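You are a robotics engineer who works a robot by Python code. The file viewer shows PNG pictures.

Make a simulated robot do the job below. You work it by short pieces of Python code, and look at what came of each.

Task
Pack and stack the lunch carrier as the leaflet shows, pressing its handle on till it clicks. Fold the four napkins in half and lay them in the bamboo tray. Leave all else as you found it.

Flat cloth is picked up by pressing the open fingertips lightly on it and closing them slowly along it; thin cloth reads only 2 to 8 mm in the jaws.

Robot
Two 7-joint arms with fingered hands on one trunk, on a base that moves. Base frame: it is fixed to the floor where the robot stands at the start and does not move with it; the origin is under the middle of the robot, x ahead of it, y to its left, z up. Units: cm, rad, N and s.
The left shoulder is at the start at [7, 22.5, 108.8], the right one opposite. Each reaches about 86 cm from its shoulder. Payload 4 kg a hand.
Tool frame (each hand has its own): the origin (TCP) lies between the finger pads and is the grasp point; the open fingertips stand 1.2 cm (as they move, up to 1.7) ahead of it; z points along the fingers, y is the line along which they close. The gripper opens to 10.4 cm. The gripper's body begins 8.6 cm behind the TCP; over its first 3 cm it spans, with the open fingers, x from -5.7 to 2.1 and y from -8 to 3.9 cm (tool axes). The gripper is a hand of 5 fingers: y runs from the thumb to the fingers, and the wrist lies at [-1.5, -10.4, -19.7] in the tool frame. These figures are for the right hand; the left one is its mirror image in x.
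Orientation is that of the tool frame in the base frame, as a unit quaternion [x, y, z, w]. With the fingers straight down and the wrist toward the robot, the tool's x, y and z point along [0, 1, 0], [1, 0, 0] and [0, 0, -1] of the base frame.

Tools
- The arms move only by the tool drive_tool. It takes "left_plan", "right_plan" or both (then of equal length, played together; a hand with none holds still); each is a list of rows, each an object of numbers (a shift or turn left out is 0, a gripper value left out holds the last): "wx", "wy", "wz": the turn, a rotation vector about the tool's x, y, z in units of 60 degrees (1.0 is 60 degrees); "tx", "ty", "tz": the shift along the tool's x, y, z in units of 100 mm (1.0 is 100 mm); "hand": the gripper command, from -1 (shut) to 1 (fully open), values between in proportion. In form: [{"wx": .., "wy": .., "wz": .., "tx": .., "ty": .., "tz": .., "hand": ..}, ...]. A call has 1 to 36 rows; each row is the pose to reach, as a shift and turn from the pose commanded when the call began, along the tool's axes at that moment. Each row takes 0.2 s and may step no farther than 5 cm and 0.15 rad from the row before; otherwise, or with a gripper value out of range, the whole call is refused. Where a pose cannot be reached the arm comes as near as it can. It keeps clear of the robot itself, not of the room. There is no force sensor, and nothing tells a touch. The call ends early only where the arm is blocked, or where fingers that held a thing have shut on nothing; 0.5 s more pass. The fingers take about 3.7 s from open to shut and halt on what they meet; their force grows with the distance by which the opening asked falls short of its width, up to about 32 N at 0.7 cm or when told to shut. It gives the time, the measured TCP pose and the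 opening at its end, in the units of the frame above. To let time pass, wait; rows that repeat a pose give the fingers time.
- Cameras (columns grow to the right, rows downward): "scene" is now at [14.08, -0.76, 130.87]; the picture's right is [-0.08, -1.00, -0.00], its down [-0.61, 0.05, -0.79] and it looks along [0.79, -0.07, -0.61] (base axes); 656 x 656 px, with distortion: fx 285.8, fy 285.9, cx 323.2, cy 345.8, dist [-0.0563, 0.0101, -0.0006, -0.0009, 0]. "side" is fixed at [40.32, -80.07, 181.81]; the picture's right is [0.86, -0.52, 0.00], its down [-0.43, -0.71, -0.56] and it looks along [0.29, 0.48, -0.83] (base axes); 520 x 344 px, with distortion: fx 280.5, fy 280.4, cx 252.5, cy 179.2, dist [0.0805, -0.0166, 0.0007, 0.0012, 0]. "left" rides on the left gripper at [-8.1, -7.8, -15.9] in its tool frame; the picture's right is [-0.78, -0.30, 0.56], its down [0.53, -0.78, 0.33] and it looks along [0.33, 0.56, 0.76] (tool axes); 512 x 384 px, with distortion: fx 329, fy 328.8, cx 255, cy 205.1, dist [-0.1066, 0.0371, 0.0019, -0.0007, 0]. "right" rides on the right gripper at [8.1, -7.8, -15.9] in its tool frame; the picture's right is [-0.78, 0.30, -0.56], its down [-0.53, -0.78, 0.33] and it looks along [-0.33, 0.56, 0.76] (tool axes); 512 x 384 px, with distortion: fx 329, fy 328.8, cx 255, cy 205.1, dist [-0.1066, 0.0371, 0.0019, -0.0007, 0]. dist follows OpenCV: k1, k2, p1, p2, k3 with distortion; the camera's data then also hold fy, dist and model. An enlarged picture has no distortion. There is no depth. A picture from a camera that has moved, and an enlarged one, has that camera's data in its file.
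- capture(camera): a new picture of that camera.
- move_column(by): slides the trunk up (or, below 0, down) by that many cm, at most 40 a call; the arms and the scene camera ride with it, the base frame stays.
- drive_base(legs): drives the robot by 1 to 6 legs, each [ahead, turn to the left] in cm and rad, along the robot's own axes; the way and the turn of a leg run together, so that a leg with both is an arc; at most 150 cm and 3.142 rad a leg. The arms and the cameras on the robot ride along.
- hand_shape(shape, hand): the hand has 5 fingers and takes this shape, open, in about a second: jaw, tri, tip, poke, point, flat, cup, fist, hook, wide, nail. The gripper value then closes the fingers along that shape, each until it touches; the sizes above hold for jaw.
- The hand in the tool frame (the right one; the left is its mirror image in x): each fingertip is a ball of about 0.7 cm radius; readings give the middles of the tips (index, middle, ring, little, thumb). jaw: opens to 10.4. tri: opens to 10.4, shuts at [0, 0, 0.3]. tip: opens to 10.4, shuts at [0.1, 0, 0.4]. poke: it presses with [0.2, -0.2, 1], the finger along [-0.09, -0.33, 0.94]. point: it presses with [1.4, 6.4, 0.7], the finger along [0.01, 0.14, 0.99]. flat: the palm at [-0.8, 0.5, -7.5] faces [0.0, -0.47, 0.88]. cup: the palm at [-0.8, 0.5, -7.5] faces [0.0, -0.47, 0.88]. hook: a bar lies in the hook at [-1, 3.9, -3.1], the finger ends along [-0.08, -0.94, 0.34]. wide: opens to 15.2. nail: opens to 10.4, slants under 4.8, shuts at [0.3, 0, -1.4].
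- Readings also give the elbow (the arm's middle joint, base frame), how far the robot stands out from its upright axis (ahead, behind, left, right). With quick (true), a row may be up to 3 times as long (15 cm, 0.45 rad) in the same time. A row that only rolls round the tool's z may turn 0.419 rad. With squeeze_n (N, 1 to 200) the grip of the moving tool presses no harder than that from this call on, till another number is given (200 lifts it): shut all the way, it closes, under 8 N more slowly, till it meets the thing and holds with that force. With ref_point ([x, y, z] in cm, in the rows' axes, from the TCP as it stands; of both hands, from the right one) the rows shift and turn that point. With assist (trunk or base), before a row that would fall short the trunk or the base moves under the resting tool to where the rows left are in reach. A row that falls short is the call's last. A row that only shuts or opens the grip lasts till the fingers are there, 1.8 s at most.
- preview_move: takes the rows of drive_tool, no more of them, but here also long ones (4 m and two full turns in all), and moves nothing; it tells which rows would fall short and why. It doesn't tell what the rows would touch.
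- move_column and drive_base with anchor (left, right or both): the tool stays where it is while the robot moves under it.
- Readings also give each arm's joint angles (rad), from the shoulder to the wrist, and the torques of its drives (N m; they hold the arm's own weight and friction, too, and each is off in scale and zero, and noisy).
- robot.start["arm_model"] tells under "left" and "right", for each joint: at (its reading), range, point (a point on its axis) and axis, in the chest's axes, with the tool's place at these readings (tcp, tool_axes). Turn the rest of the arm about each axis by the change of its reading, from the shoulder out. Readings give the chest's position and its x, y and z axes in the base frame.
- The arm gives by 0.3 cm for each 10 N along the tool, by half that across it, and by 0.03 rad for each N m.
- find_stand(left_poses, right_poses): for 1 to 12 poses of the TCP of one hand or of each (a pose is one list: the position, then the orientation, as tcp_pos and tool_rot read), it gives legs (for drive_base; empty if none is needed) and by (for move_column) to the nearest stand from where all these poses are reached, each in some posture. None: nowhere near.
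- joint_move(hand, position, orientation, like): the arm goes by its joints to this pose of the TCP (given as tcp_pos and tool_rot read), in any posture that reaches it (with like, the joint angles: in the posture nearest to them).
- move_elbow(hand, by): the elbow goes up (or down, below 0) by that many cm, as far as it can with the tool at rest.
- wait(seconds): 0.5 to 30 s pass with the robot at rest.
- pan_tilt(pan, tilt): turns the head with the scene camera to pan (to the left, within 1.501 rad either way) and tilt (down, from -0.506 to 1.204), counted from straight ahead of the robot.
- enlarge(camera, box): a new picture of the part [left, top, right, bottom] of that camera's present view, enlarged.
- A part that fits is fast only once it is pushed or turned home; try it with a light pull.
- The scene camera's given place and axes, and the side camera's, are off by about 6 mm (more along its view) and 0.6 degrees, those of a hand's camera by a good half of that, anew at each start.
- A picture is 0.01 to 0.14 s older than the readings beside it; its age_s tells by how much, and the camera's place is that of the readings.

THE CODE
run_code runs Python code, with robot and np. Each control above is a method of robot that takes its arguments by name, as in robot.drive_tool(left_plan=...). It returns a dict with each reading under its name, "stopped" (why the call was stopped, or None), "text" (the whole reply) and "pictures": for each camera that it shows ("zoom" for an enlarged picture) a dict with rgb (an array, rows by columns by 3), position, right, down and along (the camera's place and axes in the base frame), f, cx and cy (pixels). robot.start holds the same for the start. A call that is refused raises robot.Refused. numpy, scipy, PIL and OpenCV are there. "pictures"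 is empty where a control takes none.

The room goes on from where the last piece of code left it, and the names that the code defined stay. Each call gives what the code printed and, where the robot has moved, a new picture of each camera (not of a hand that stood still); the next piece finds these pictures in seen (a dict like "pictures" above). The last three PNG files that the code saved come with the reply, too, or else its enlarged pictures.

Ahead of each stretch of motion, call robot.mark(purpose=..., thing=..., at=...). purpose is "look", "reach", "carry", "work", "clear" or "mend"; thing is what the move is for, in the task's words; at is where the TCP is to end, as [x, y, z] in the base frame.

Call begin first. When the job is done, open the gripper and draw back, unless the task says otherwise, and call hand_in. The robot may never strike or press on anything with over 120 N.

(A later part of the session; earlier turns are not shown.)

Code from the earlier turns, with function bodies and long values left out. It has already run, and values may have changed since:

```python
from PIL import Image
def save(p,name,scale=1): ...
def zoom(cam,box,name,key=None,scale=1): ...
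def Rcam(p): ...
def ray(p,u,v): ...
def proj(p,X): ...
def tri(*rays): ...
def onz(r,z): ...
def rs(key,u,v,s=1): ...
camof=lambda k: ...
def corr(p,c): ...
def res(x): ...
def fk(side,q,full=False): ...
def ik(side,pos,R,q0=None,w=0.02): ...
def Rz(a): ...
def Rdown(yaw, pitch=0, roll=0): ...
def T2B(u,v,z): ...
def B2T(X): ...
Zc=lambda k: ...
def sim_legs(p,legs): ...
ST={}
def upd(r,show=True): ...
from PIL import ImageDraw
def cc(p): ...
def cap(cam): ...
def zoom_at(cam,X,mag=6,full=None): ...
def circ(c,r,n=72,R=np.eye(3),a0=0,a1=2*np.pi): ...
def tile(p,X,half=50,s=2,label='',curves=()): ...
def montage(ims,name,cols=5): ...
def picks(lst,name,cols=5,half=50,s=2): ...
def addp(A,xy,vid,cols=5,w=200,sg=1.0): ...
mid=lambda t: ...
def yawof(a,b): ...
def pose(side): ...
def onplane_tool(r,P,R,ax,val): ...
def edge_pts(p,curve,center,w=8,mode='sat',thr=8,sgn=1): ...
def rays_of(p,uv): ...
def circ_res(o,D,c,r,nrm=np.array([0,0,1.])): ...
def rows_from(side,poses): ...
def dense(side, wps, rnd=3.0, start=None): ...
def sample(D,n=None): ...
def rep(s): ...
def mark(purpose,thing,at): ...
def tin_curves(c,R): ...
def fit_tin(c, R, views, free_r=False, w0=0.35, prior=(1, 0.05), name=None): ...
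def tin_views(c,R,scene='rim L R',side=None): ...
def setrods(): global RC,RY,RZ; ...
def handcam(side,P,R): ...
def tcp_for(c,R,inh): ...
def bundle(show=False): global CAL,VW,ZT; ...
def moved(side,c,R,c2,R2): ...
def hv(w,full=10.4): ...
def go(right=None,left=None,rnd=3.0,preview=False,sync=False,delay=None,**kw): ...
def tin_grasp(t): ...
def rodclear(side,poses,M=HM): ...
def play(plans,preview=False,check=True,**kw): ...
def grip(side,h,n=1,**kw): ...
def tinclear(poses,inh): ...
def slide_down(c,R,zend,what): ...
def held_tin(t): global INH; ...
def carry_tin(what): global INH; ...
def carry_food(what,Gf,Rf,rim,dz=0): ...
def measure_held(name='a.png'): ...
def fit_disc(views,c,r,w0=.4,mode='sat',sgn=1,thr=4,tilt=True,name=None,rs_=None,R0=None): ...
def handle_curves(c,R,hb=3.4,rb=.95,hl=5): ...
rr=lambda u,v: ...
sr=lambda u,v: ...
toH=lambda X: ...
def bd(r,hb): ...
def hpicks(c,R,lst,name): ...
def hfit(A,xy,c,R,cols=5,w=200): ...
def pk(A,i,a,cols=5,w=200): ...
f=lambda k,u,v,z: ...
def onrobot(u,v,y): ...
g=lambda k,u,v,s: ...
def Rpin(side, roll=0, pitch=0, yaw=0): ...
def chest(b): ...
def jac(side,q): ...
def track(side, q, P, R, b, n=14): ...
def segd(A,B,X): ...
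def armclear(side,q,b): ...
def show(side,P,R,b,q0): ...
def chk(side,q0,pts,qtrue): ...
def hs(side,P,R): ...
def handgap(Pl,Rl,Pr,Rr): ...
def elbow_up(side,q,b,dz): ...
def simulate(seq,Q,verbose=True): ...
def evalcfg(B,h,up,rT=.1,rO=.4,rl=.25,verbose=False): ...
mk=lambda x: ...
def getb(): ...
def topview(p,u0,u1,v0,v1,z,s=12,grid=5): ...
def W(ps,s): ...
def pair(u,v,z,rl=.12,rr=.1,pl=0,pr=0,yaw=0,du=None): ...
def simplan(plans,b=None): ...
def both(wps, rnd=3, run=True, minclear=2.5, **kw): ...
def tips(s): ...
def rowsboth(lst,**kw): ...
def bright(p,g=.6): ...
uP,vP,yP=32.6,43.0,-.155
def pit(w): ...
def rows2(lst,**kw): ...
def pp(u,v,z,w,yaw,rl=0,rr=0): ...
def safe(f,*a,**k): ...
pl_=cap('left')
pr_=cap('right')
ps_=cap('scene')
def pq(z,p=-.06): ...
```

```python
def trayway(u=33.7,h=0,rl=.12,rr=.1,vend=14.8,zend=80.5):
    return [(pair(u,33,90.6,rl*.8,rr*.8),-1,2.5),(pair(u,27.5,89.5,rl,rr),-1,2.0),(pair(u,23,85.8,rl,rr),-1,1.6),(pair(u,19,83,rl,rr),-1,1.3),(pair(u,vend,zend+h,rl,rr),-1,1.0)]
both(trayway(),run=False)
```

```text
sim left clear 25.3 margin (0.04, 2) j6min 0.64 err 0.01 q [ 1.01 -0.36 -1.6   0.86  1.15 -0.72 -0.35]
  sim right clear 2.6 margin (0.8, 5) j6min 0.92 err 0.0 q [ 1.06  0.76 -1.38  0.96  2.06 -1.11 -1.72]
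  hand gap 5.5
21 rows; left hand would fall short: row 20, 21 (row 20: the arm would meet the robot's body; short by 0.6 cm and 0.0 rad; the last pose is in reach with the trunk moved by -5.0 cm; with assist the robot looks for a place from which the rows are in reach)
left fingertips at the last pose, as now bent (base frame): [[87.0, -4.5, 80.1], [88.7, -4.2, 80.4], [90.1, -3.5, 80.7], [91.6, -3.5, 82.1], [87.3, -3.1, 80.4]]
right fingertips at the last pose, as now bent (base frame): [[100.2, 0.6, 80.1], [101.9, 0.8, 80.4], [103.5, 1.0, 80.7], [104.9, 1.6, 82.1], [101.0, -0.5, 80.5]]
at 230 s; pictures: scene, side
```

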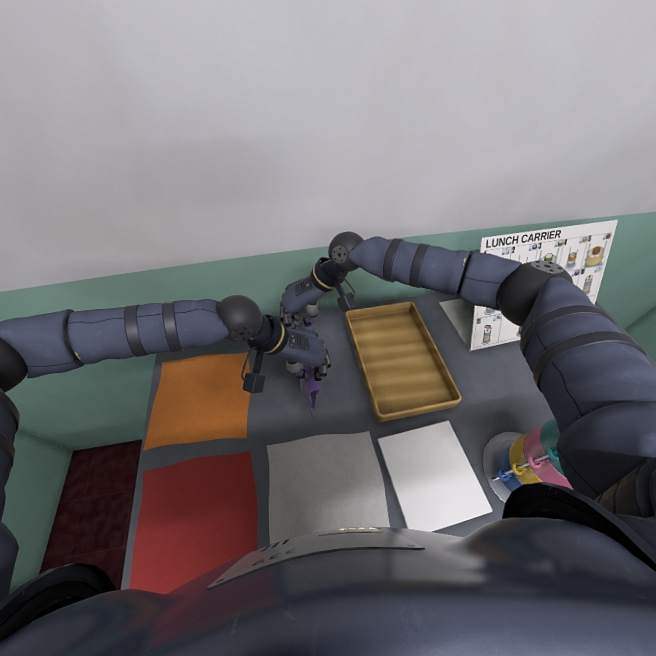

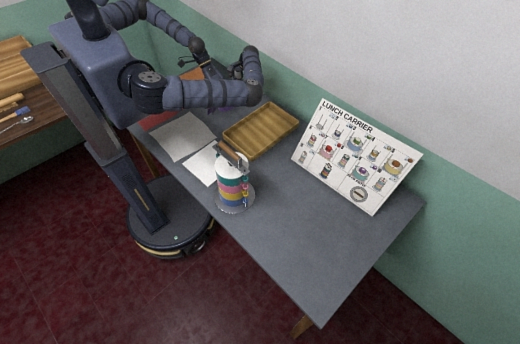

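```python
def tp(v,z,k=1,u=33.7,rl=.12,rr=.1,pl=.2,pr=-.12): return pair(u,v,z,rl,rr,pl*k,pr*k)
for pl,pr,rl,rr in [(.2,-.12,.12,.1),(.2,-.2,.12,.1),(.25,-.2,.12,.0),(.15,0,.12,.1),(.2,-.2,.05,.2)]:
    f=lambda v,z,k=1: tp(v,z,k,33.7,rl,rr,pl,pr)
    print(pl,pr,rl,rr)
    both([(f(33,90.6,.3),-1,2.5),(f(27.5,89.5,.5),-1,2),(f(23,85.8,.8),-1,1.6),(f(19,83),-1,1.3),(f(15,80.8),-1,1),(f(12,81.5),hv(3),1),(f(12,85),hv(3),1)],run=False)
```

```text
0.2 -0.12 0.12 0.1
  sim left clear 25.6 margin (0.07, 2) j6min 0.42 err 0.0 q [ 1.19 -0.32 -1.82  0.98  1.39 -0.42 -0.23]
  sim right clear 3.4 margin (0.87, 2) j6min 0.92 err 0.0 q [ 1.18  0.84 -1.45  1.09  1.96 -1.14 -1.58]
  hand gap 5.6
26 rows; left hand would fall short: row 23 (row 23: the arm would meet the robot's body; short by 1.0 cm and 0.0 rad; another posture of the arm reaches the last pose; with assist the robot looks for a place from which the rows are in reach)
left fingertips at the last pose, as now bent (base frame): [[87.6, -7.3, 84.8], [89.3, -6.9, 85.0], [90.7, -6.2, 85.4], [92.1, -5.9, 86.8], [87.9, -5.9, 84.9]]
right fingertips at the last pose, as now bent (base frame): [[100.8, -2.1, 84.5], [102.5, -1.9, 84.8], [104.1, -1.7, 85.1], [105.4, -1.0, 86.5], [101.6, -3.3, 85.0]]
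0.2 -0.2 0.12 0.1
  sim left clear 25.6 margin (0.07, 2) j6min 0.42 err 0.0 q [ 1.19 -0.32 -1.82  0.98  1.39 -0.42 -0.23]
  sim right clear 4.0 margin (0.86, 2) j6min 0.92 err 0.0 q [ 1.21  0.84 -1.51  1.14  1.89 -1.12 -1.5 ]
  hand gap 5.5
26 rows; left hand would fall short: row 23 (row 23: the arm would meet the robot's body; short by 1.0 cm and 0.0 rad; another posture of the arm reaches the last pose; with assist the robot looks for a place from which the rows are in reach)
left fingertips at the last pose, as now bent (base frame): [[87.6, -7.3, 84.8], [89.3, -6.9, 85.0], [90.7, -6.2, 85.4], [92.1, -5.9, 86.8], [87.9, -5.9, 84.9]]
right fingertips at the last pose, as now bent (base frame): [[100.9, -2.2, 84.4], [102.5, -2.0, 84.7], [104.1, -1.7, 85.1], [105.4, -0.9, 86.4], [101.6, -3.3, 85.0]]
0.25 -0.2 0.12 0.0
  sim left clear 26.2 margin (0.1, 2) j6min 0.37 err 0.0 q [ 1.13 -0.29 -1.73  1.    1.31 -0.42 -0.27]
  sim right clear 4.8 margin (0.78, 6) j6min 0.93 err 0.0 q [ 1.23  0.77 -1.51  1.02  1.92 -1.22 -1.49]
  hand gap 6.0
26 rows; every row is in reach
left fingertips at the last pose, as now bent (base frame): [[87.6, -7.3, 84.8], [89.3, -6.9, 85.1], [90.7, -6.2, 85.4], [92.1, -5.8, 86.8], [87.9, -5.9, 84.8]]
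right fingertips at the last pose, as now bent (base frame): [[100.8, -2.2, 84.4], [102.5, -2.0, 84.6], [104.1, -1.7, 84.8], [105.6, -0.9, 85.9], [101.6, -3.3, 85.0]]
0.15 0 0.12 0.1
  sim left clear 25.1 margin (0.05, 2) j6min 0.48 err 0.0 q [ 1.14 -0.34 -1.72  0.94  1.31 -0.54 -0.26]
  sim right clear 1.8 margin (0.78, 5) j6min 0.92 err 0.0 q [ 1.12  0.83 -1.37  1.01  2.07 -1.19 -1.7 ]
  hand gap 5.8
26 rows; left hand would fall short: row 22, 23, 24, 25, 26 (row 22: the arm would meet the robot's body; short by 1.0 cm and 0.0 rad; the last pose is in reach with the trunk moved by -5.0 cm; with assist the robot looks for a place from which the rows are in reach)
left fingertips at the last pose, as now bent (base frame): [[87.6, -7.3, 84.7], [89.3, -6.9, 85.0], [90.7, -6.2, 85.3], [92.2, -6.0, 86.8], [87.9, -5.9, 84.9]]
right fingertips at the last pose, as now bent (base frame): [[100.8, -2.1, 84.6], [102.5, -1.9, 84.9], [104.1, -1.7, 85.2], [105.5, -1.2, 86.6], [101.6, -3.3, 85.0]]
0.2 -0.2 0.05 0.2
  sim left clear 26.8 margin (0.06, 2) j6min 0.48 err 0.0 q [ 1.12 -0.32 -1.68  0.91  1.48 -0.52 -0.43]
  sim right clear 3.4 margin (0.87, 2) j6min 0.9 err 0.0 q [ 1.2   0.9  -1.51  1.25  1.86 -1.01 -1.51]
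  hand gap 4.5
26 rows; left hand would fall short: row 22, 23, 24, 25 (row 22: the arm would meet the robot's body; short by 0.9 cm and 0.0 rad; another posture of the arm reaches the last pose; with assist the robot looks for a place from which the rows are in reach)
left fingertips at the last pose, as now bent (base frame): [[87.6, -7.3, 84.8], [89.3, -6.9, 85.0], [90.7, -6.2, 85.2], [92.3, -5.9, 86.5], [87.9, -5.9, 84.9]]
right fingertips at the last pose, as now bent (base frame): [[100.9, -2.2, 84.3], [102.5, -1.9, 84.8], [104.0, -1.6, 85.3], [105.2, -0.8, 86.7], [101.6, -3.3, 85.0]]
at 230 s; pictures: scene, side
```

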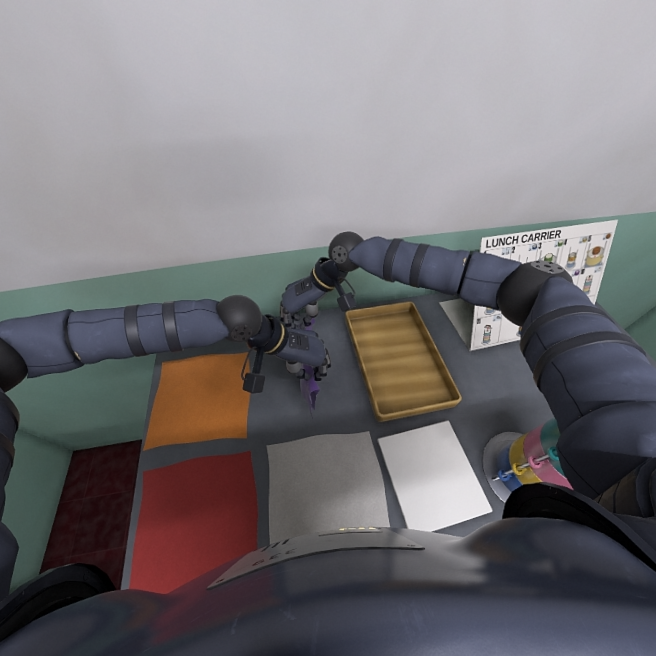

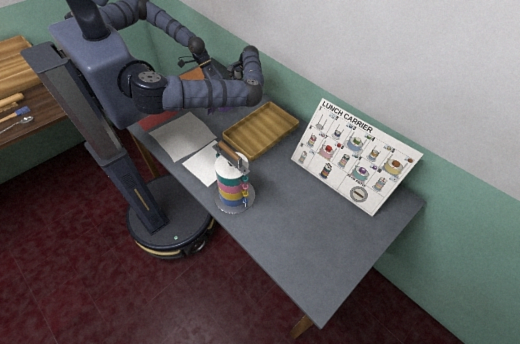

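```python
def tp(v,z,k=1,u=33.7,du=None): return pair(u,v,z,.12*min(1,k+.3),0,.25*k,-.2*k,0,du)
mark('carry','purple napkin, folded, into the bamboo tray',W(tp(15.5,81),'left')[0])
safe(both,[(tp(33,90.6,.3),-1,2.2),(tp(27.5,89.5,.5),-1,1.8),(tp(23,86,.8),-1,1.5),(tp(19,83.2),-1,1.2),(tp(15.5,81.0),-1,.9)])
print(tips('left').round(2),tips('right').round(2))
save(bright(cap('left')),'l.png',2);save(bright(cap('right')),'r.png',2)
save(bright(zoom_at('scene',T2B(33,19,80),4)),'z.png',1.3)
```

```text
sim left clear 28.9 margin (0.21, 2) j6min 0.37 err 0.0 q [ 1.06 -0.19 -1.76  1.05  1.29 -0.37 -0.3 ]
  sim right clear 5.0 margin (0.86, 2) j6min 0.93 err 0.0 q [ 1.17  0.69 -1.53  0.99  1.9  -1.14 -1.47]
  hand gap 6.0
left t 235.6 at [87.19 -2.78 80.91] err [-0.047 -0.02  -0.09 ] rot err [ 0.003  0.001 -0.003] open 1.0 q [0.983, -0.185, -1.635, 1.052, 1.213, -0.447, -0.37] chest z 123.48
right t 235.6 at [100.89   0.28  80.98] err [-0.019  0.026 -0.02 ] rot err [ 0.002  0.002 -0.002] open 1.03 q [1.175, 0.693, -1.538, 0.991, 1.909, -1.134, -1.473] chest z 123.48
[[26.14 14.46 80.79]
 [27.72 14.51 81.11]
 [29.3  14.86 81.34]
 [30.7  14.9  82.74]
 [26.6  15.79 80.85]] [[40.01 16.69 80.48]
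 [41.83 16.43 80.56]
 [43.33 16.44 80.86]
 [45.02 16.74 81.91]
 [40.6  15.47 81.03]]
at 236 s; pictures: scene, right, left, side, l.png, r.png, z.png
```

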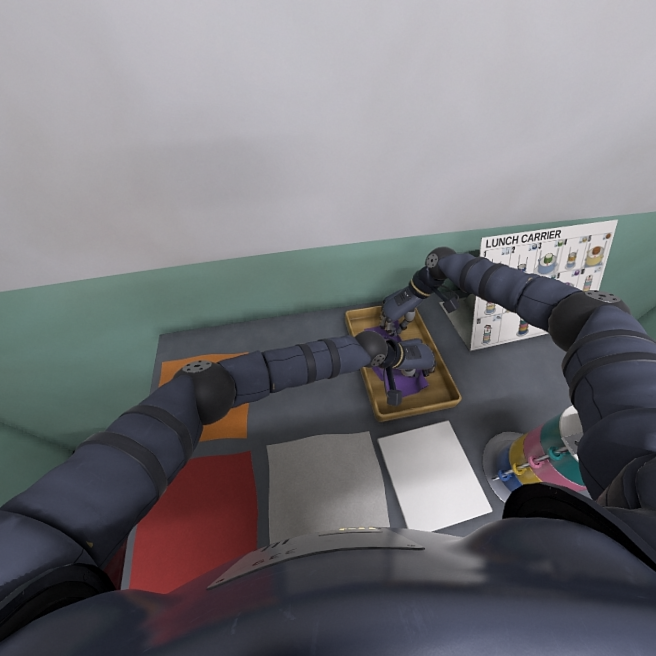

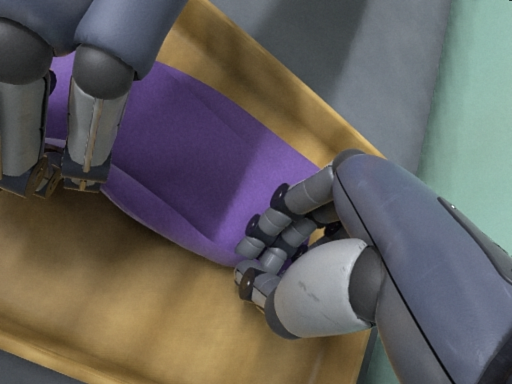

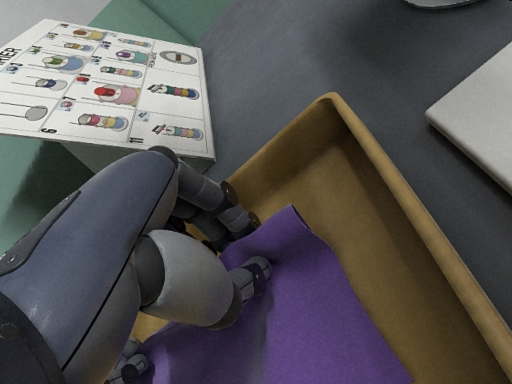

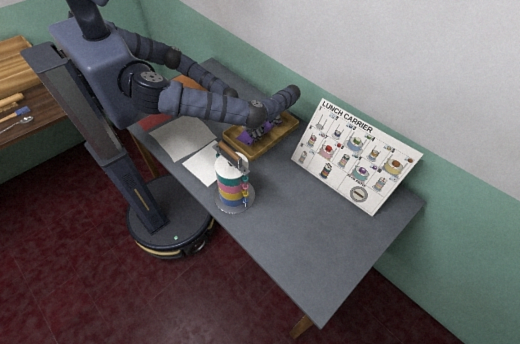

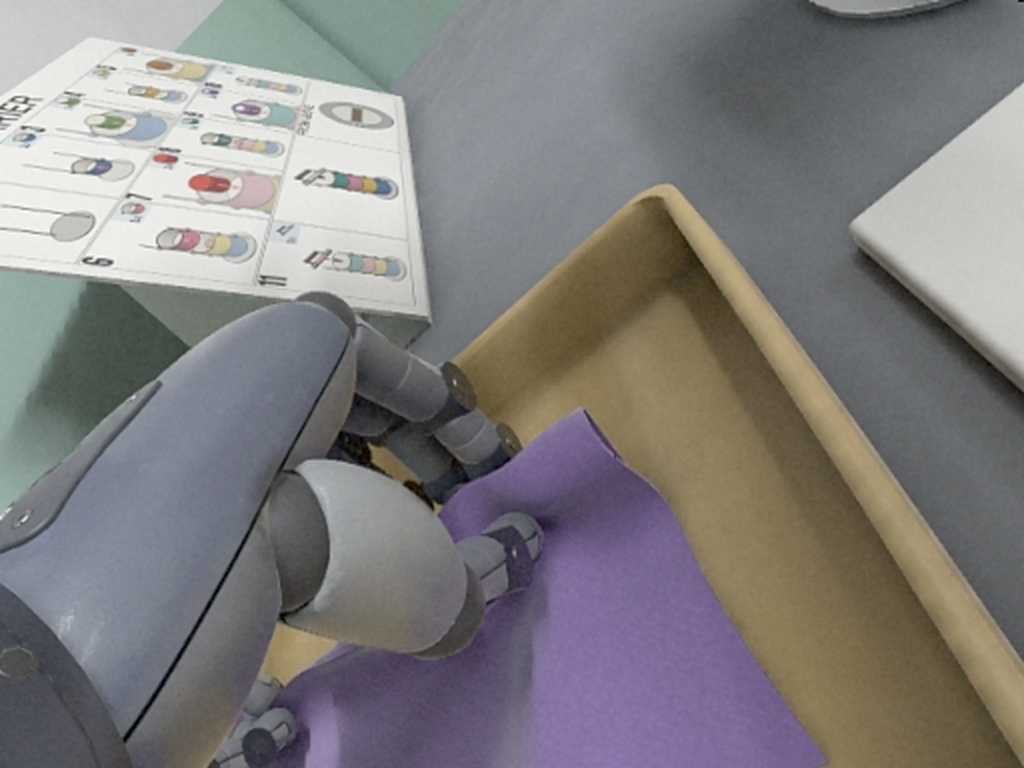

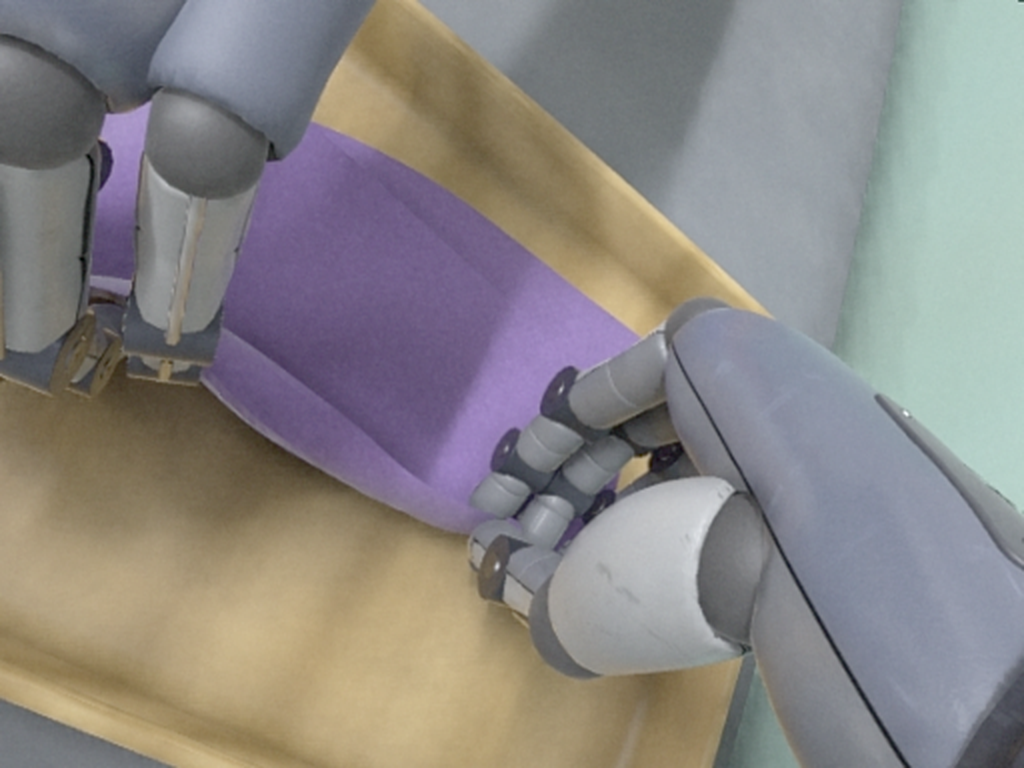

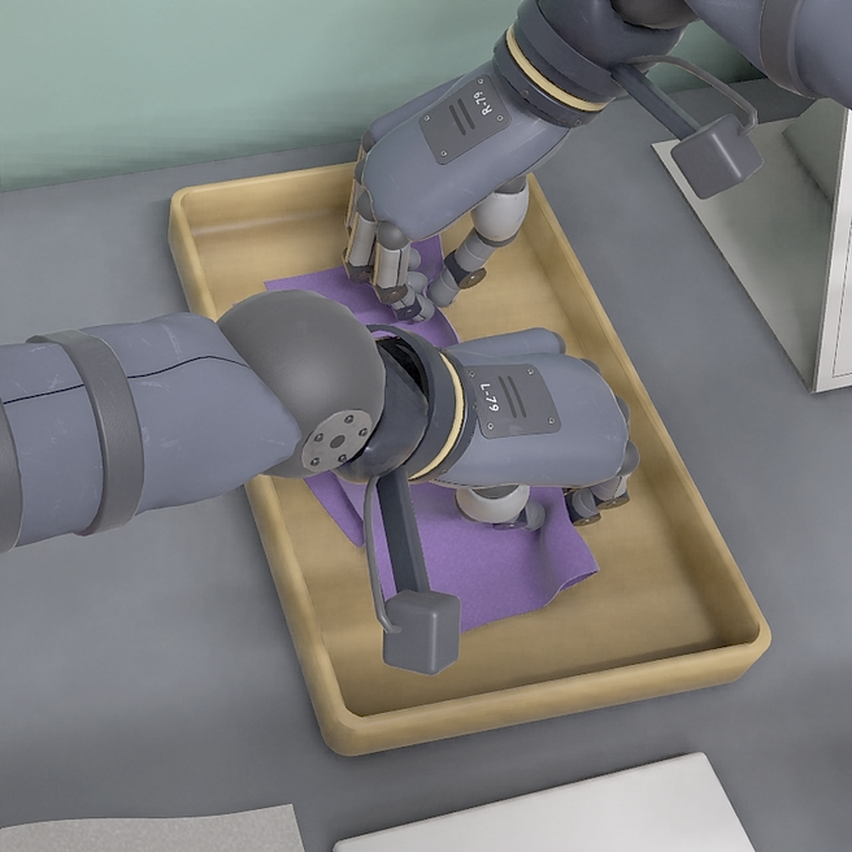

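```python
mark('clear','purple napkin: let go in the tray',W(tp(15,88),'left')[0])
h=hv(1.9)
seq=[(tp(15.2,80.6),-1),(tp(15.0,80.35),h),(tp(14.9,80.3),h),(tp(14.7,80.3),h),(tp(14.3,80.3),h),(tp(13.7,80.3),h),(tp(13.1,80.35),h),(tp(12.6,80.6),h),(tp(12.3,81.4),h),(tp(12.3,82.8),h),(tp(12.8,84.8),hv(2.6)),(tp(14,87),hv(3.2)),(tp(16,89),hv(3.8)),(tp(18,90),hv(4.2))]
simplan({s:[(*W(ps,s),h_) for ps,h_ in seq] for s in('left','right')})
safe(rows2,seq)
save(bright(cap('left')),'l.png',2);save(bright(cap('right')),'r.png',2)
save(bright(zoom_at('scene',T2B(33,19,80),4)),'z.png',1.3)
```

```text
sim left clear 26.6 margin (0.1, 2) j6min 0.43 err 0.0 q [ 1.14 -0.05 -1.58  1.37  1.11 -0.6  -0.11]
  sim right clear 4.8 margin (0.78, 6) j6min 1.13 err 0.0 q [ 1.33  0.76 -1.54  1.21  1.88 -1.22 -1.27]
  hand gap 6.8
left t 238.8 at [86.61 -0.27 89.98] err [-0.089  0.049 -0.02 ] rot err [-0.001 -0.001 -0.001] open 4.05 q [1.124, -0.051, -1.569, 1.37, 1.101, -0.604, -0.115] chest z 123.53
right t 238.8 at [100.33   2.8   89.98] err [-0.04   0.104 -0.02 ] rot err [ 0.001 -0.    -0.001] open 3.97 q [1.314, 0.761, -1.517, 1.208, 1.873, -1.229, -1.265] chest z 123.53
at 239 s; pictures: scene, right, left, side, l.png, r.png, z.png
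```

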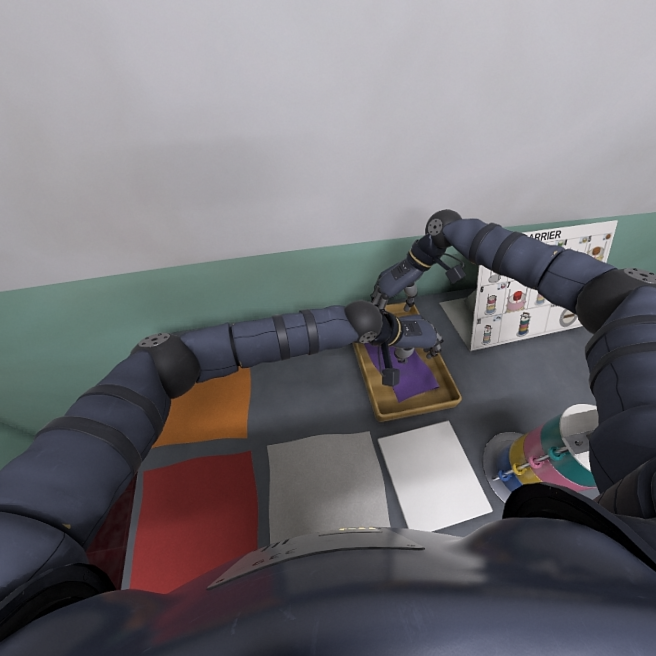

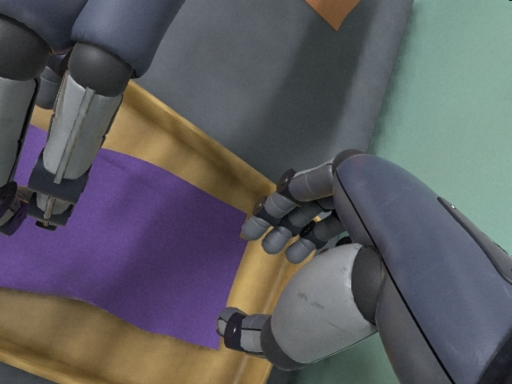

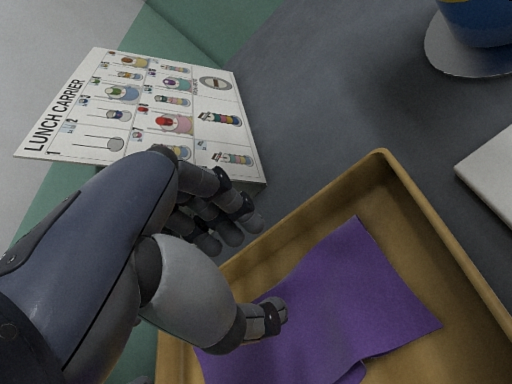

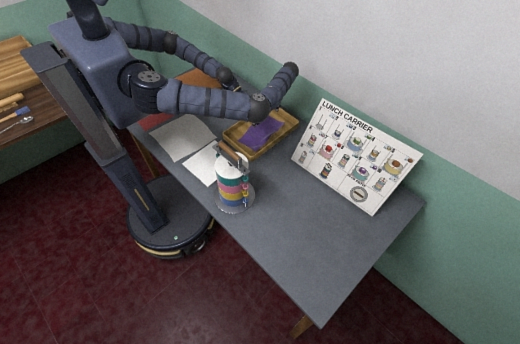

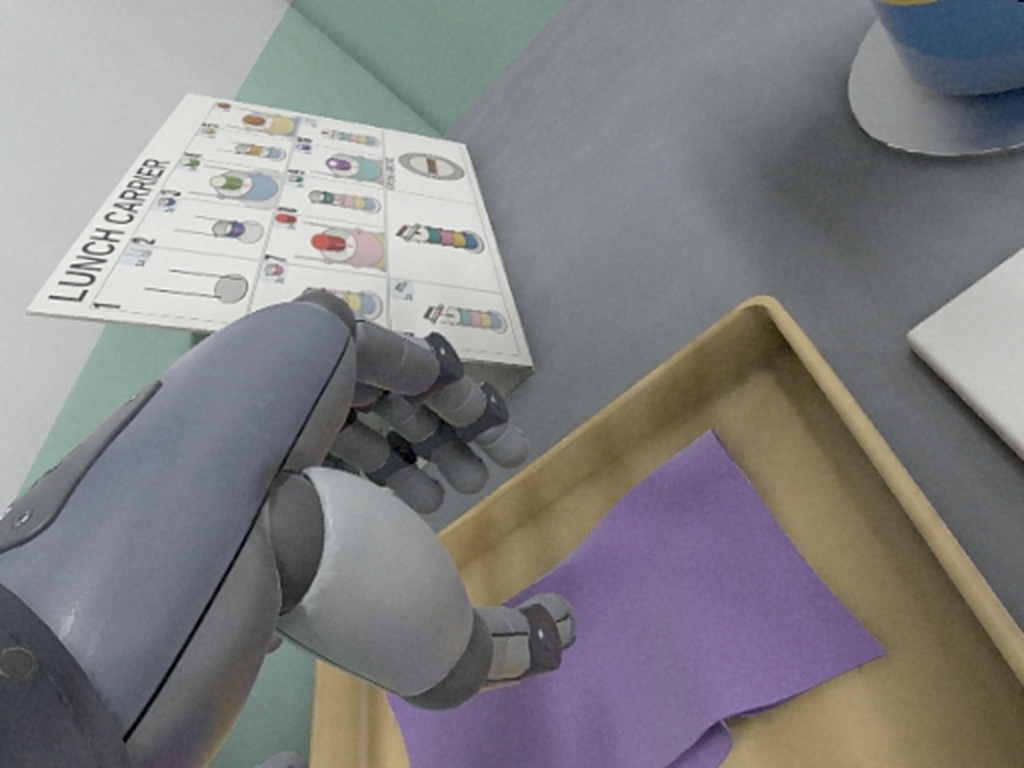

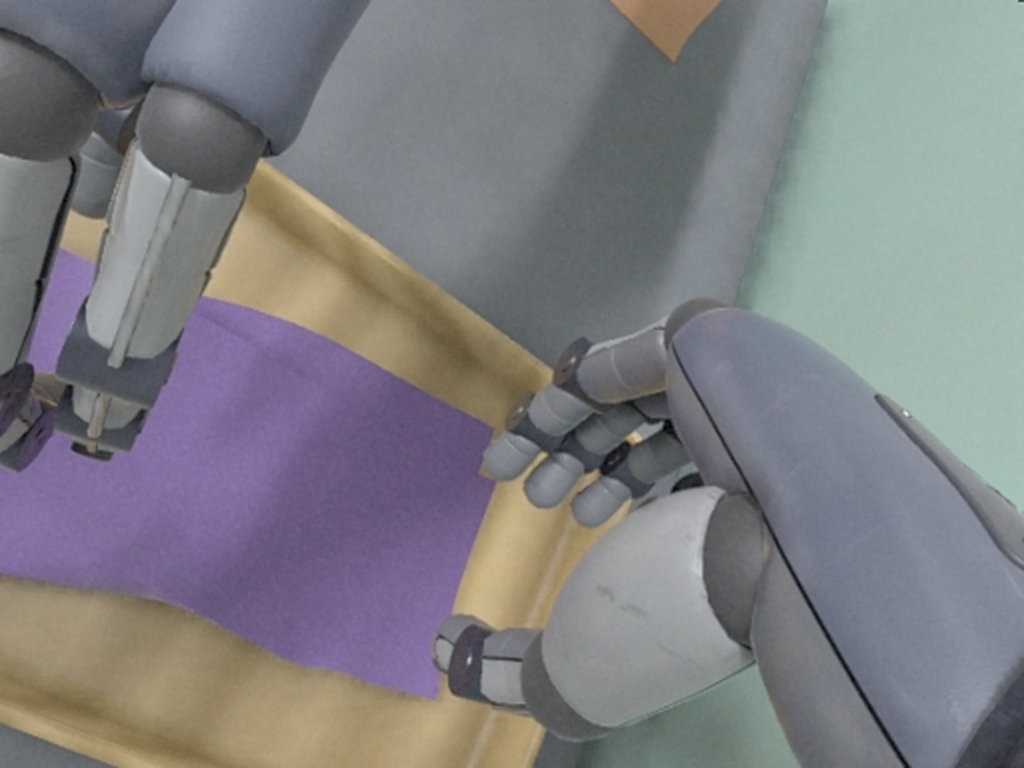

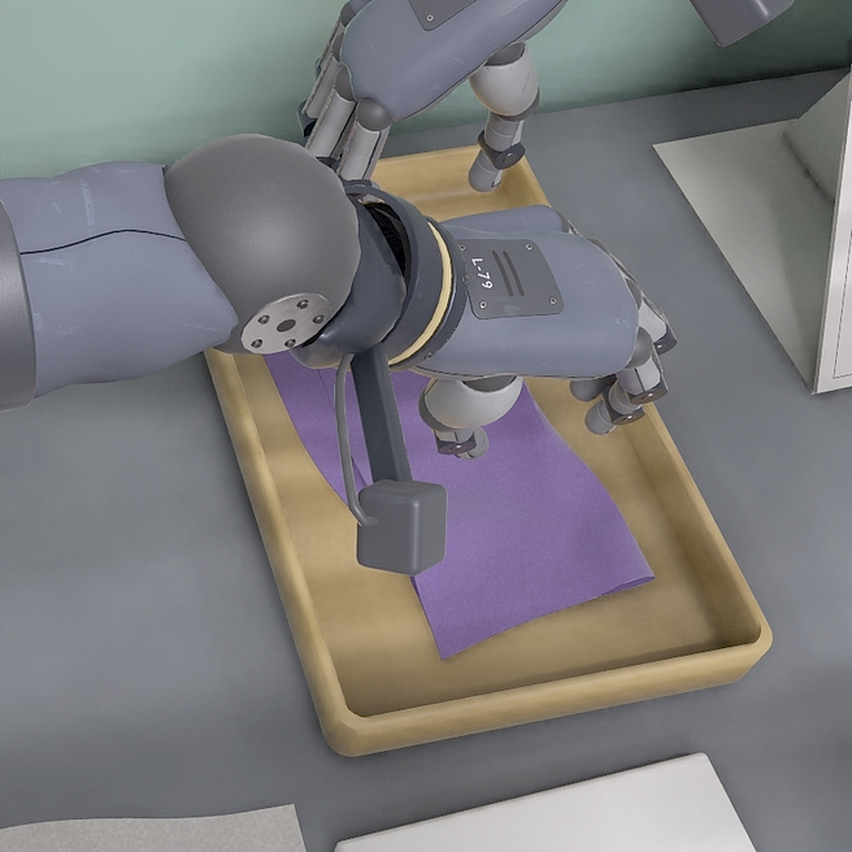

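```python
ims=[]
for p in (cap('left'),cap('right'),zoom_at('scene',T2B(33,19,80),4),zoom_at('side',T2B(33,19,80),5)):
    im,_=topview(bright(p),16,52,5,31,78.8,s=16,grid=5);ims.append(im)
montage(ims,'t.png',4)
save(bright(zoom_at('side',T2B(33,19,79),6)),'z.png',2)
```

```text
at 239 s; pictures: t.png, z.png
```

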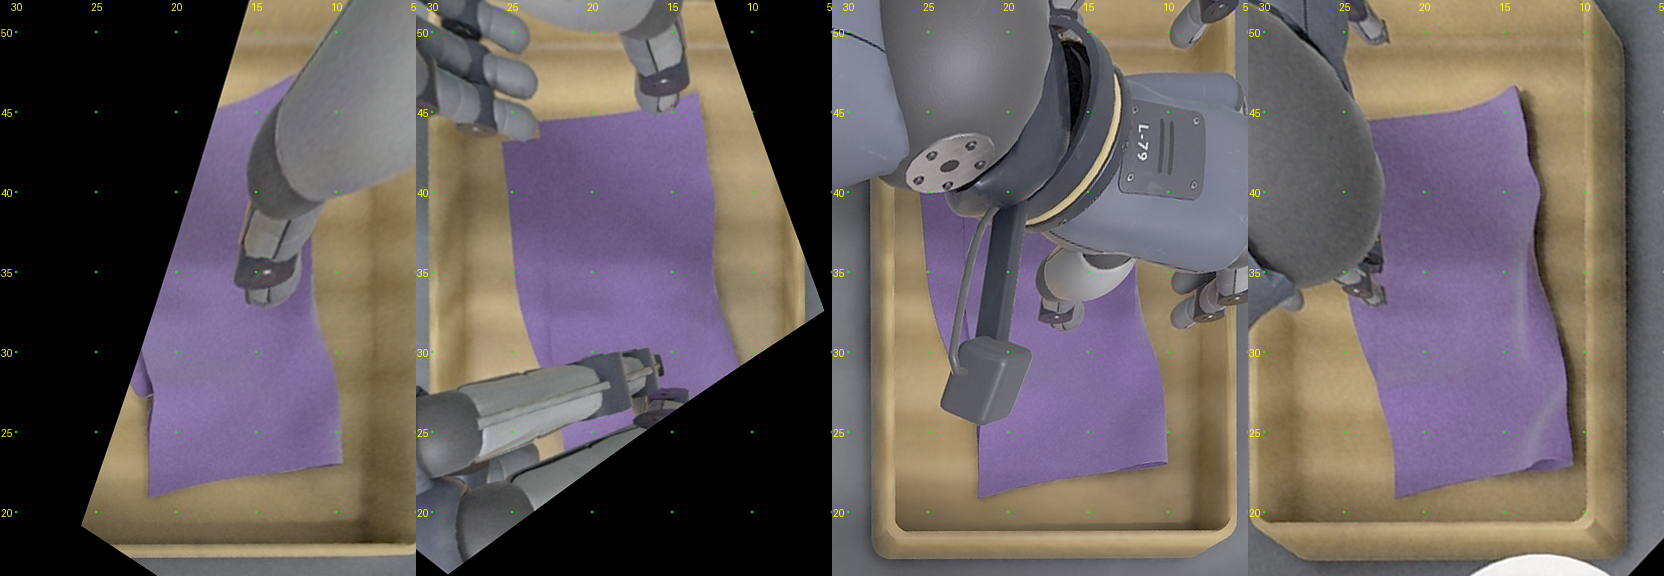

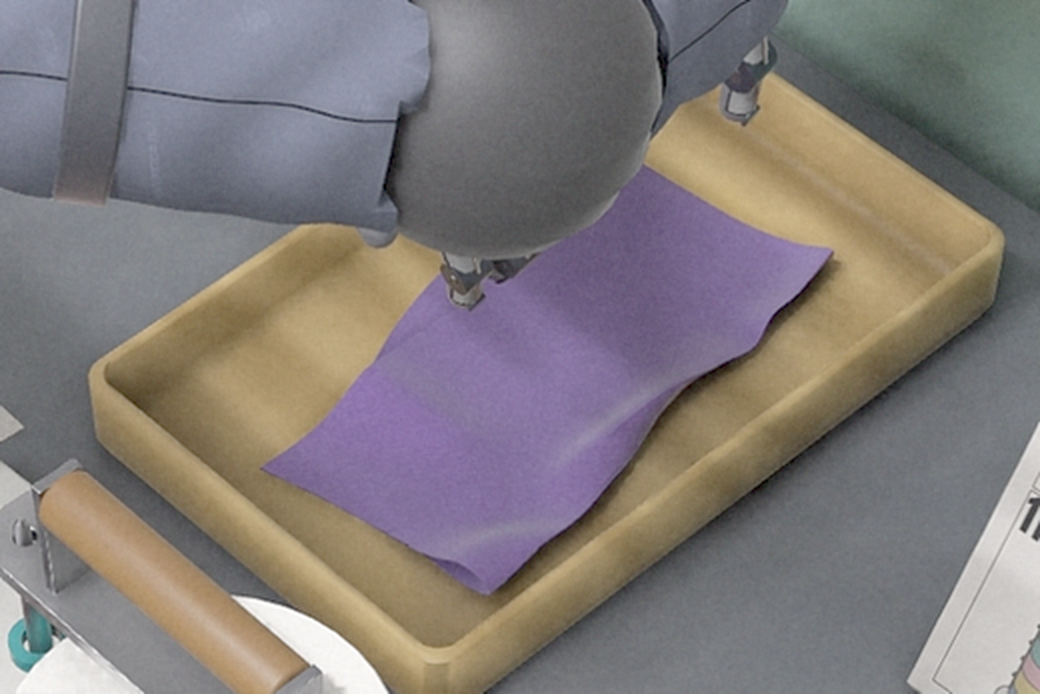

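```python
z1=zoom_at('left',T2B(25,21,79),3);z2=zoom_at('scene',T2B(25,21,79),6);z3=zoom_at('right',T2B(38,23,79),3)
save(bright(z1,.5),'a.png',2);save(bright(z2,.5),'b.png',1.5);save(bright(z3,.5),'c.png',2)
```

```text
at 239 s; pictures: a.png, b.png, c.png
```

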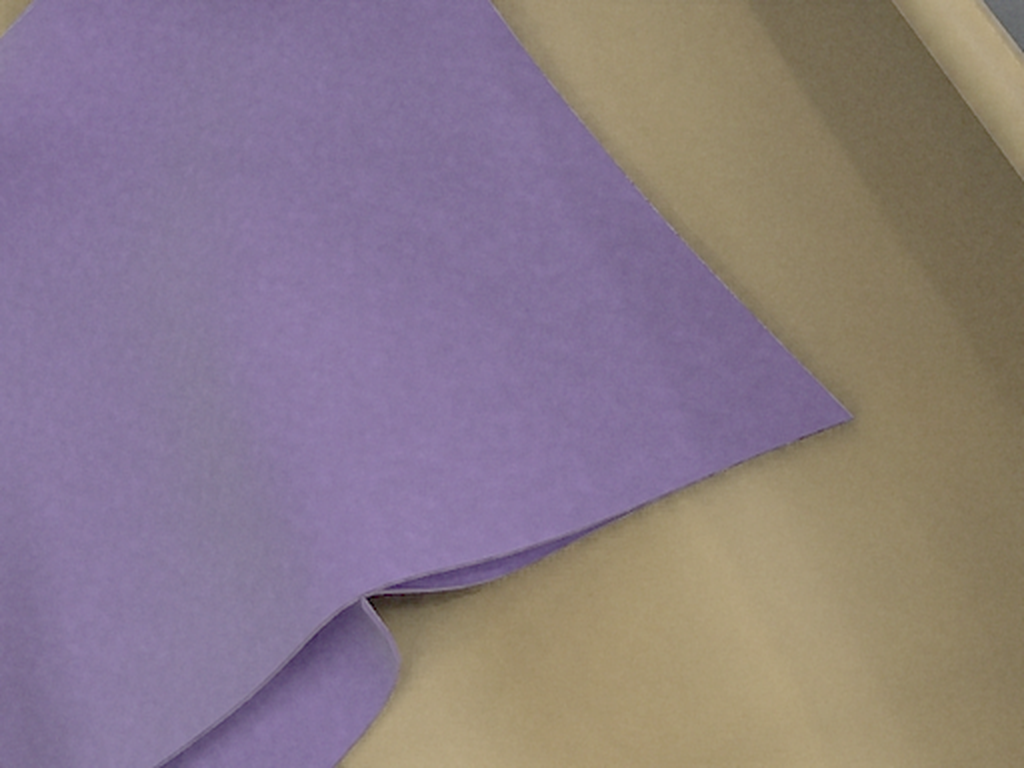

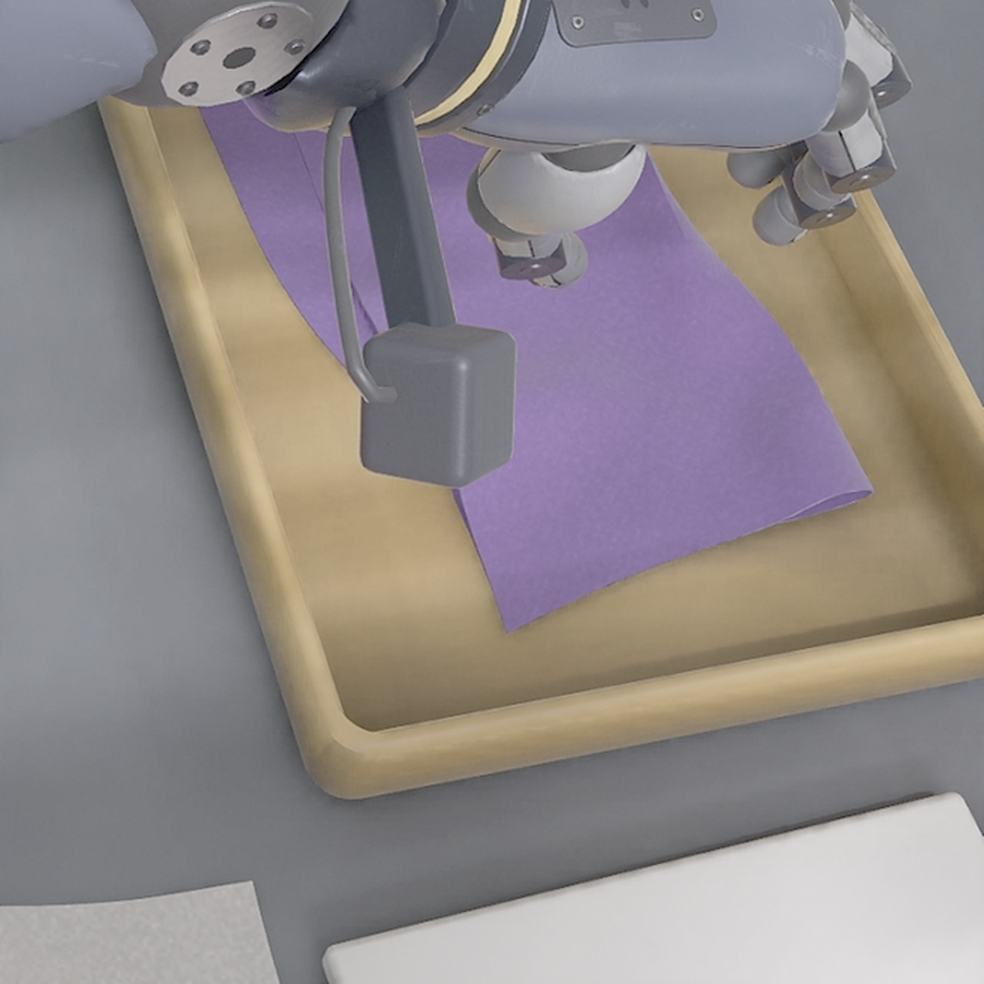

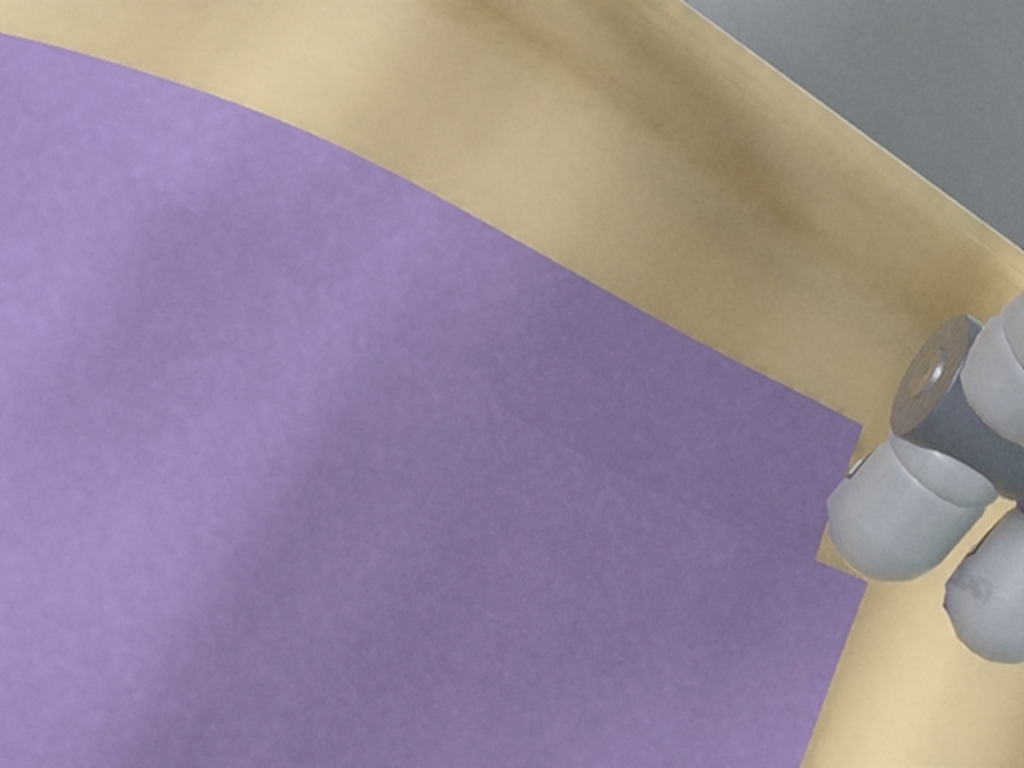

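```python
print(getb())
```

```text
(np.float64(-16.401257421779857), np.float64(46.04616698671823), -0.03347037501660813, np.float64(123.53))
at 239 s; pictures: none, as the robot has not moved
```

```python
Q0={s:np.array(ST[s+'_joint angles']) for s in('left','right')};b0=getb()
for dh,ahead,rr,pr in [(0,0,.37,.03),(0,0,.25,.03),(0,0,0,.03),(.2,0,0,.03),(.3,0,0,.03),(.3,0,.1,.03),(.4,0,0,.03),(.5,0,0,.03)]:
    b=(b0[0],b0[1],b0[2]+dh,b0[3])
    print('dh',dh,'rr',rr)
    # hands ride with the turn, so only the last pose matters
    Q=simulate([('mid',b,pair(33,45+40*dh,90,0,rr/2,.1,-.1)),('O up',b,pair(32.6,69.9,90,0,rr,.03,pr,-.055)),('O',b,pair(32.6,69.9,79,0,rr,.03,pr,-.055))],Q0)
    print('   ',Q['left'].round(2),Q['right'].round(2))
```

```text
dh 0 rr 0.37
mid       | l e0.0 mg0.44(j2) j4 1.89 cl33 el[ 17.  86. 113.] | r e0.0 mg0.79(j2) j4 1.40 cl7 el[ 20.  12. 116.] gap4.7
O up      | l e0.0 mg0.56(j4) j4 1.88 cl54 el[  4.  99. 118.] | r e0.0 mg0.19(j2) j4 1.00 cl12 el[ 21.  31. 114.] gap3.1
O         | l e0.0 mg0.66(j4) j4 1.66 cl57 el[  6.  97. 114.] | r e0.0 mg0.08(j2) j4 0.67 cl18 el[ 17.  35. 109.] gap3.1
    [ 0.94  1.11 -1.55  1.66  2.   -0.8  -1.44] [ 1.07 -0.32 -1.7   0.67  1.29 -0.47 -0.64]
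dh 0 rr 0.25
mid       | l e0.0 mg0.44(j2) j4 1.89 cl33 el[ 17.  86. 113.] | r e0.0 mg0.76(j2) j4 1.35 cl7 el[ 20.  13. 116.] gap5.0
O up      | l e0.0 mg0.56(j4) j4 1.88 cl54 el[  4.  99. 118.] | r e0.0 mg0.16(j2) j4 0.88 cl12 el[ 20.  32. 115.] gap4.1
O         | l e0.0 mg0.66(j4) j4 1.66 cl57 el[  6.  97. 114.] | r e0.1 mg0.02(j2) j4 0.50 cl18 el[ 16.  37. 109.] gap4.1
    [ 0.94  1.11 -1.55  1.66  2.   -0.8  -1.44] [ 1.05 -0.38 -1.56  0.5   1.5  -0.59 -0.91]
dh 0 rr 0
mid       | l e0.0 mg0.44(j2) j4 1.89 cl33 el[ 17.  86. 113.] | r e0.0 mg0.71(j2) j4 1.21 cl7 el[ 21.  14. 116.] gap5.9
O up      | l e0.0 mg0.56(j4) j4 1.88 cl54 el[  4.  99. 118.] | r e0.1 mg0.01(j2) j4 0.48 cl13 el[ 19.  37. 115.] gap6.0
O         | l e0.0 mg0.66(j4) j4 1.66 cl57 el[  6.  97. 114.] | r e3.1 mg0.00(j2) j4 0.31 cl19 el[ 17.  37. 110.] gap6.0
    [ 0.94  1.11 -1.55  1.66  2.   -0.8  -1.44] [ 1.09 -0.4  -1.57  0.31  1.87 -0.76 -1.1 ]
dh 0.2 rr 0
mid       | l e0.0 mg0.44(j2) j4 1.77 cl40 el[ 10.  91. 113.] | r e0.0 mg0.82(j6) j4 1.33 cl13 el[ 26.  18. 116.] gap5.9
O up      | l e0.0 mg0.73(j4) j4 1.72 cl59 el[  2.  98. 115.] | r e0.0 mg0.42(j2) j4 0.95 cl17 el[ 25.  32. 114.] gap6.0
O         | l e0.0 mg0.82(j4) j4 1.50 cl59 el[  3.  95. 111.] | r e0.0 mg0.27(j2) j4 0.60 cl19 el[ 22.  36. 109.] gap6.0
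    [ 1.    0.82 -1.51  1.5   1.92 -0.95 -1.41] [ 1.1  -0.13 -1.51  0.6   1.73 -0.74 -0.88]
dh 0.3 rr 0
mid       | l e0.0 mg0.44(j2) j4 1.68 cl44 el[  6.  92. 113.] | r e0.0 mg0.82(j6) j4 1.37 cl16 el[ 28.  21. 116.] gap5.9
O up      | l e0.0 mg0.83(j4) j4 1.62 cl60 el[  1.  97. 114.] | r e0.0 mg0.59(j2) j4 1.11 cl18 el[ 28.  31. 115.] gap6.0
O         | l e0.0 mg0.89(j6) j4 1.41 cl60 el[  2.  94. 109.] | r e0.0 mg0.47(j2) j4 0.83 cl19 el[ 25.  34. 109.] gap6.0
    [ 1.02  0.67 -1.51  1.41  1.9  -1.02 -1.43] [ 1.1   0.07 -1.55  0.83  1.67 -0.68 -0.71]
dh 0.3 rr 0.1
mid       | l e0.0 mg0.44(j2) j4 1.68 cl44 el[  6.  92. 113.] | r e0.0 mg0.83(j6) j4 1.42 cl15 el[ 28.  21. 117.] gap5.5
O up      | l e0.0 mg0.83(j4) j4 1.62 cl60 el[  1.  97. 114.] | r e0.0 mg0.61(j2) j4 1.20 cl18 el[ 28.  30. 115.] gap5.3
O         | l e0.0 mg0.89(j6) j4 1.41 cl60 el[  2.  94. 109.] | r e0.0 mg0.51(j2) j4 0.94 cl19 el[ 25.  32. 109.] gap5.3
    [ 1.02  0.67 -1.51  1.41  1.9  -1.02 -1.43] [ 1.12  0.11 -1.62  0.94  1.5  -0.59 -0.55]
dh 0.4 rr 0
mid       | l e0.0 mg0.43(j2) j4 1.58 cl48 el[  3.  92. 112.] | r e0.0 mg0.83(j6) j4 1.39 cl18 el[ 30.  24. 117.] gap5.9
O up      | l e0.0 mg0.83(j6) j4 1.52 cl60 el[  0.  95. 114.] | r e0.0 mg0.75(j2) j4 1.25 cl20 el[ 30.  30. 115.] gap6.0
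O         | l e0.0 mg0.84(j6) j4 1.30 cl60 el[  1.  93. 109.] | r e0.0 mg0.65(j2) j4 1.00 cl20 el[ 28.  32. 109.] gap6.0
    [ 1.04  0.52 -1.51  1.3   1.89 -1.08 -1.46] [ 1.11  0.25 -1.58  1.    1.61 -0.62 -0.57]
dh 0.5 rr 0
mid       | l e0.0 mg0.43(j2) j4 1.44 cl51 el[  1.  92. 112.] | r e0.0 mg0.83(j6) j4 1.40 cl21 el[ 32.  28. 117.] gap5.9
O up      | l e0.0 mg0.78(j6) j4 1.40 cl61 el[ -0.  94. 113.] | r e0.0 mg0.91(j2) j4 1.38 cl22 el[ 32.  29. 116.] gap6.0
O         | l e0.0 mg0.77(j2) j4 1.18 cl61 el[ -0.  91. 108.] | r e0.0 mg0.81(j2) j4 1.14 cl21 el[ 30.  32. 110.] gap6.0
    [ 1.06  0.37 -1.52  1.18  1.88 -1.13 -1.5 ] [ 1.12  0.41 -1.6   1.14  1.56 -0.57 -0.45]
at 239 s; pictures: none, as the robot has not moved
```

```python
z=zoom_at('side',T2B(-16,46,70),2.5);im=Image.fromarray(bright(z)['rgb']).resize((1040,688));d=ImageDraw.Draw(im)
sc=1040/z['rgb'].shape[1]
def dr(X,col):
    uv=proj(cc(z),np.array(X))*sc;d.line([tuple(p) for p in uv],fill=col)
dr([T2B(-16.4,46,zz) for zz in (0,78,123)],(255,255,0))
dr([T2B(-12.6,v,78) for v in (0,83)],(0,255,0))
dr([T2B(-16.4+20*np.cos(a),46+20*np.sin(a),78) for a in np.linspace(0,6.29,40)],(255,0,0))
im.save('z.png')
```

```text
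at 239 s; pictures: z.png
```

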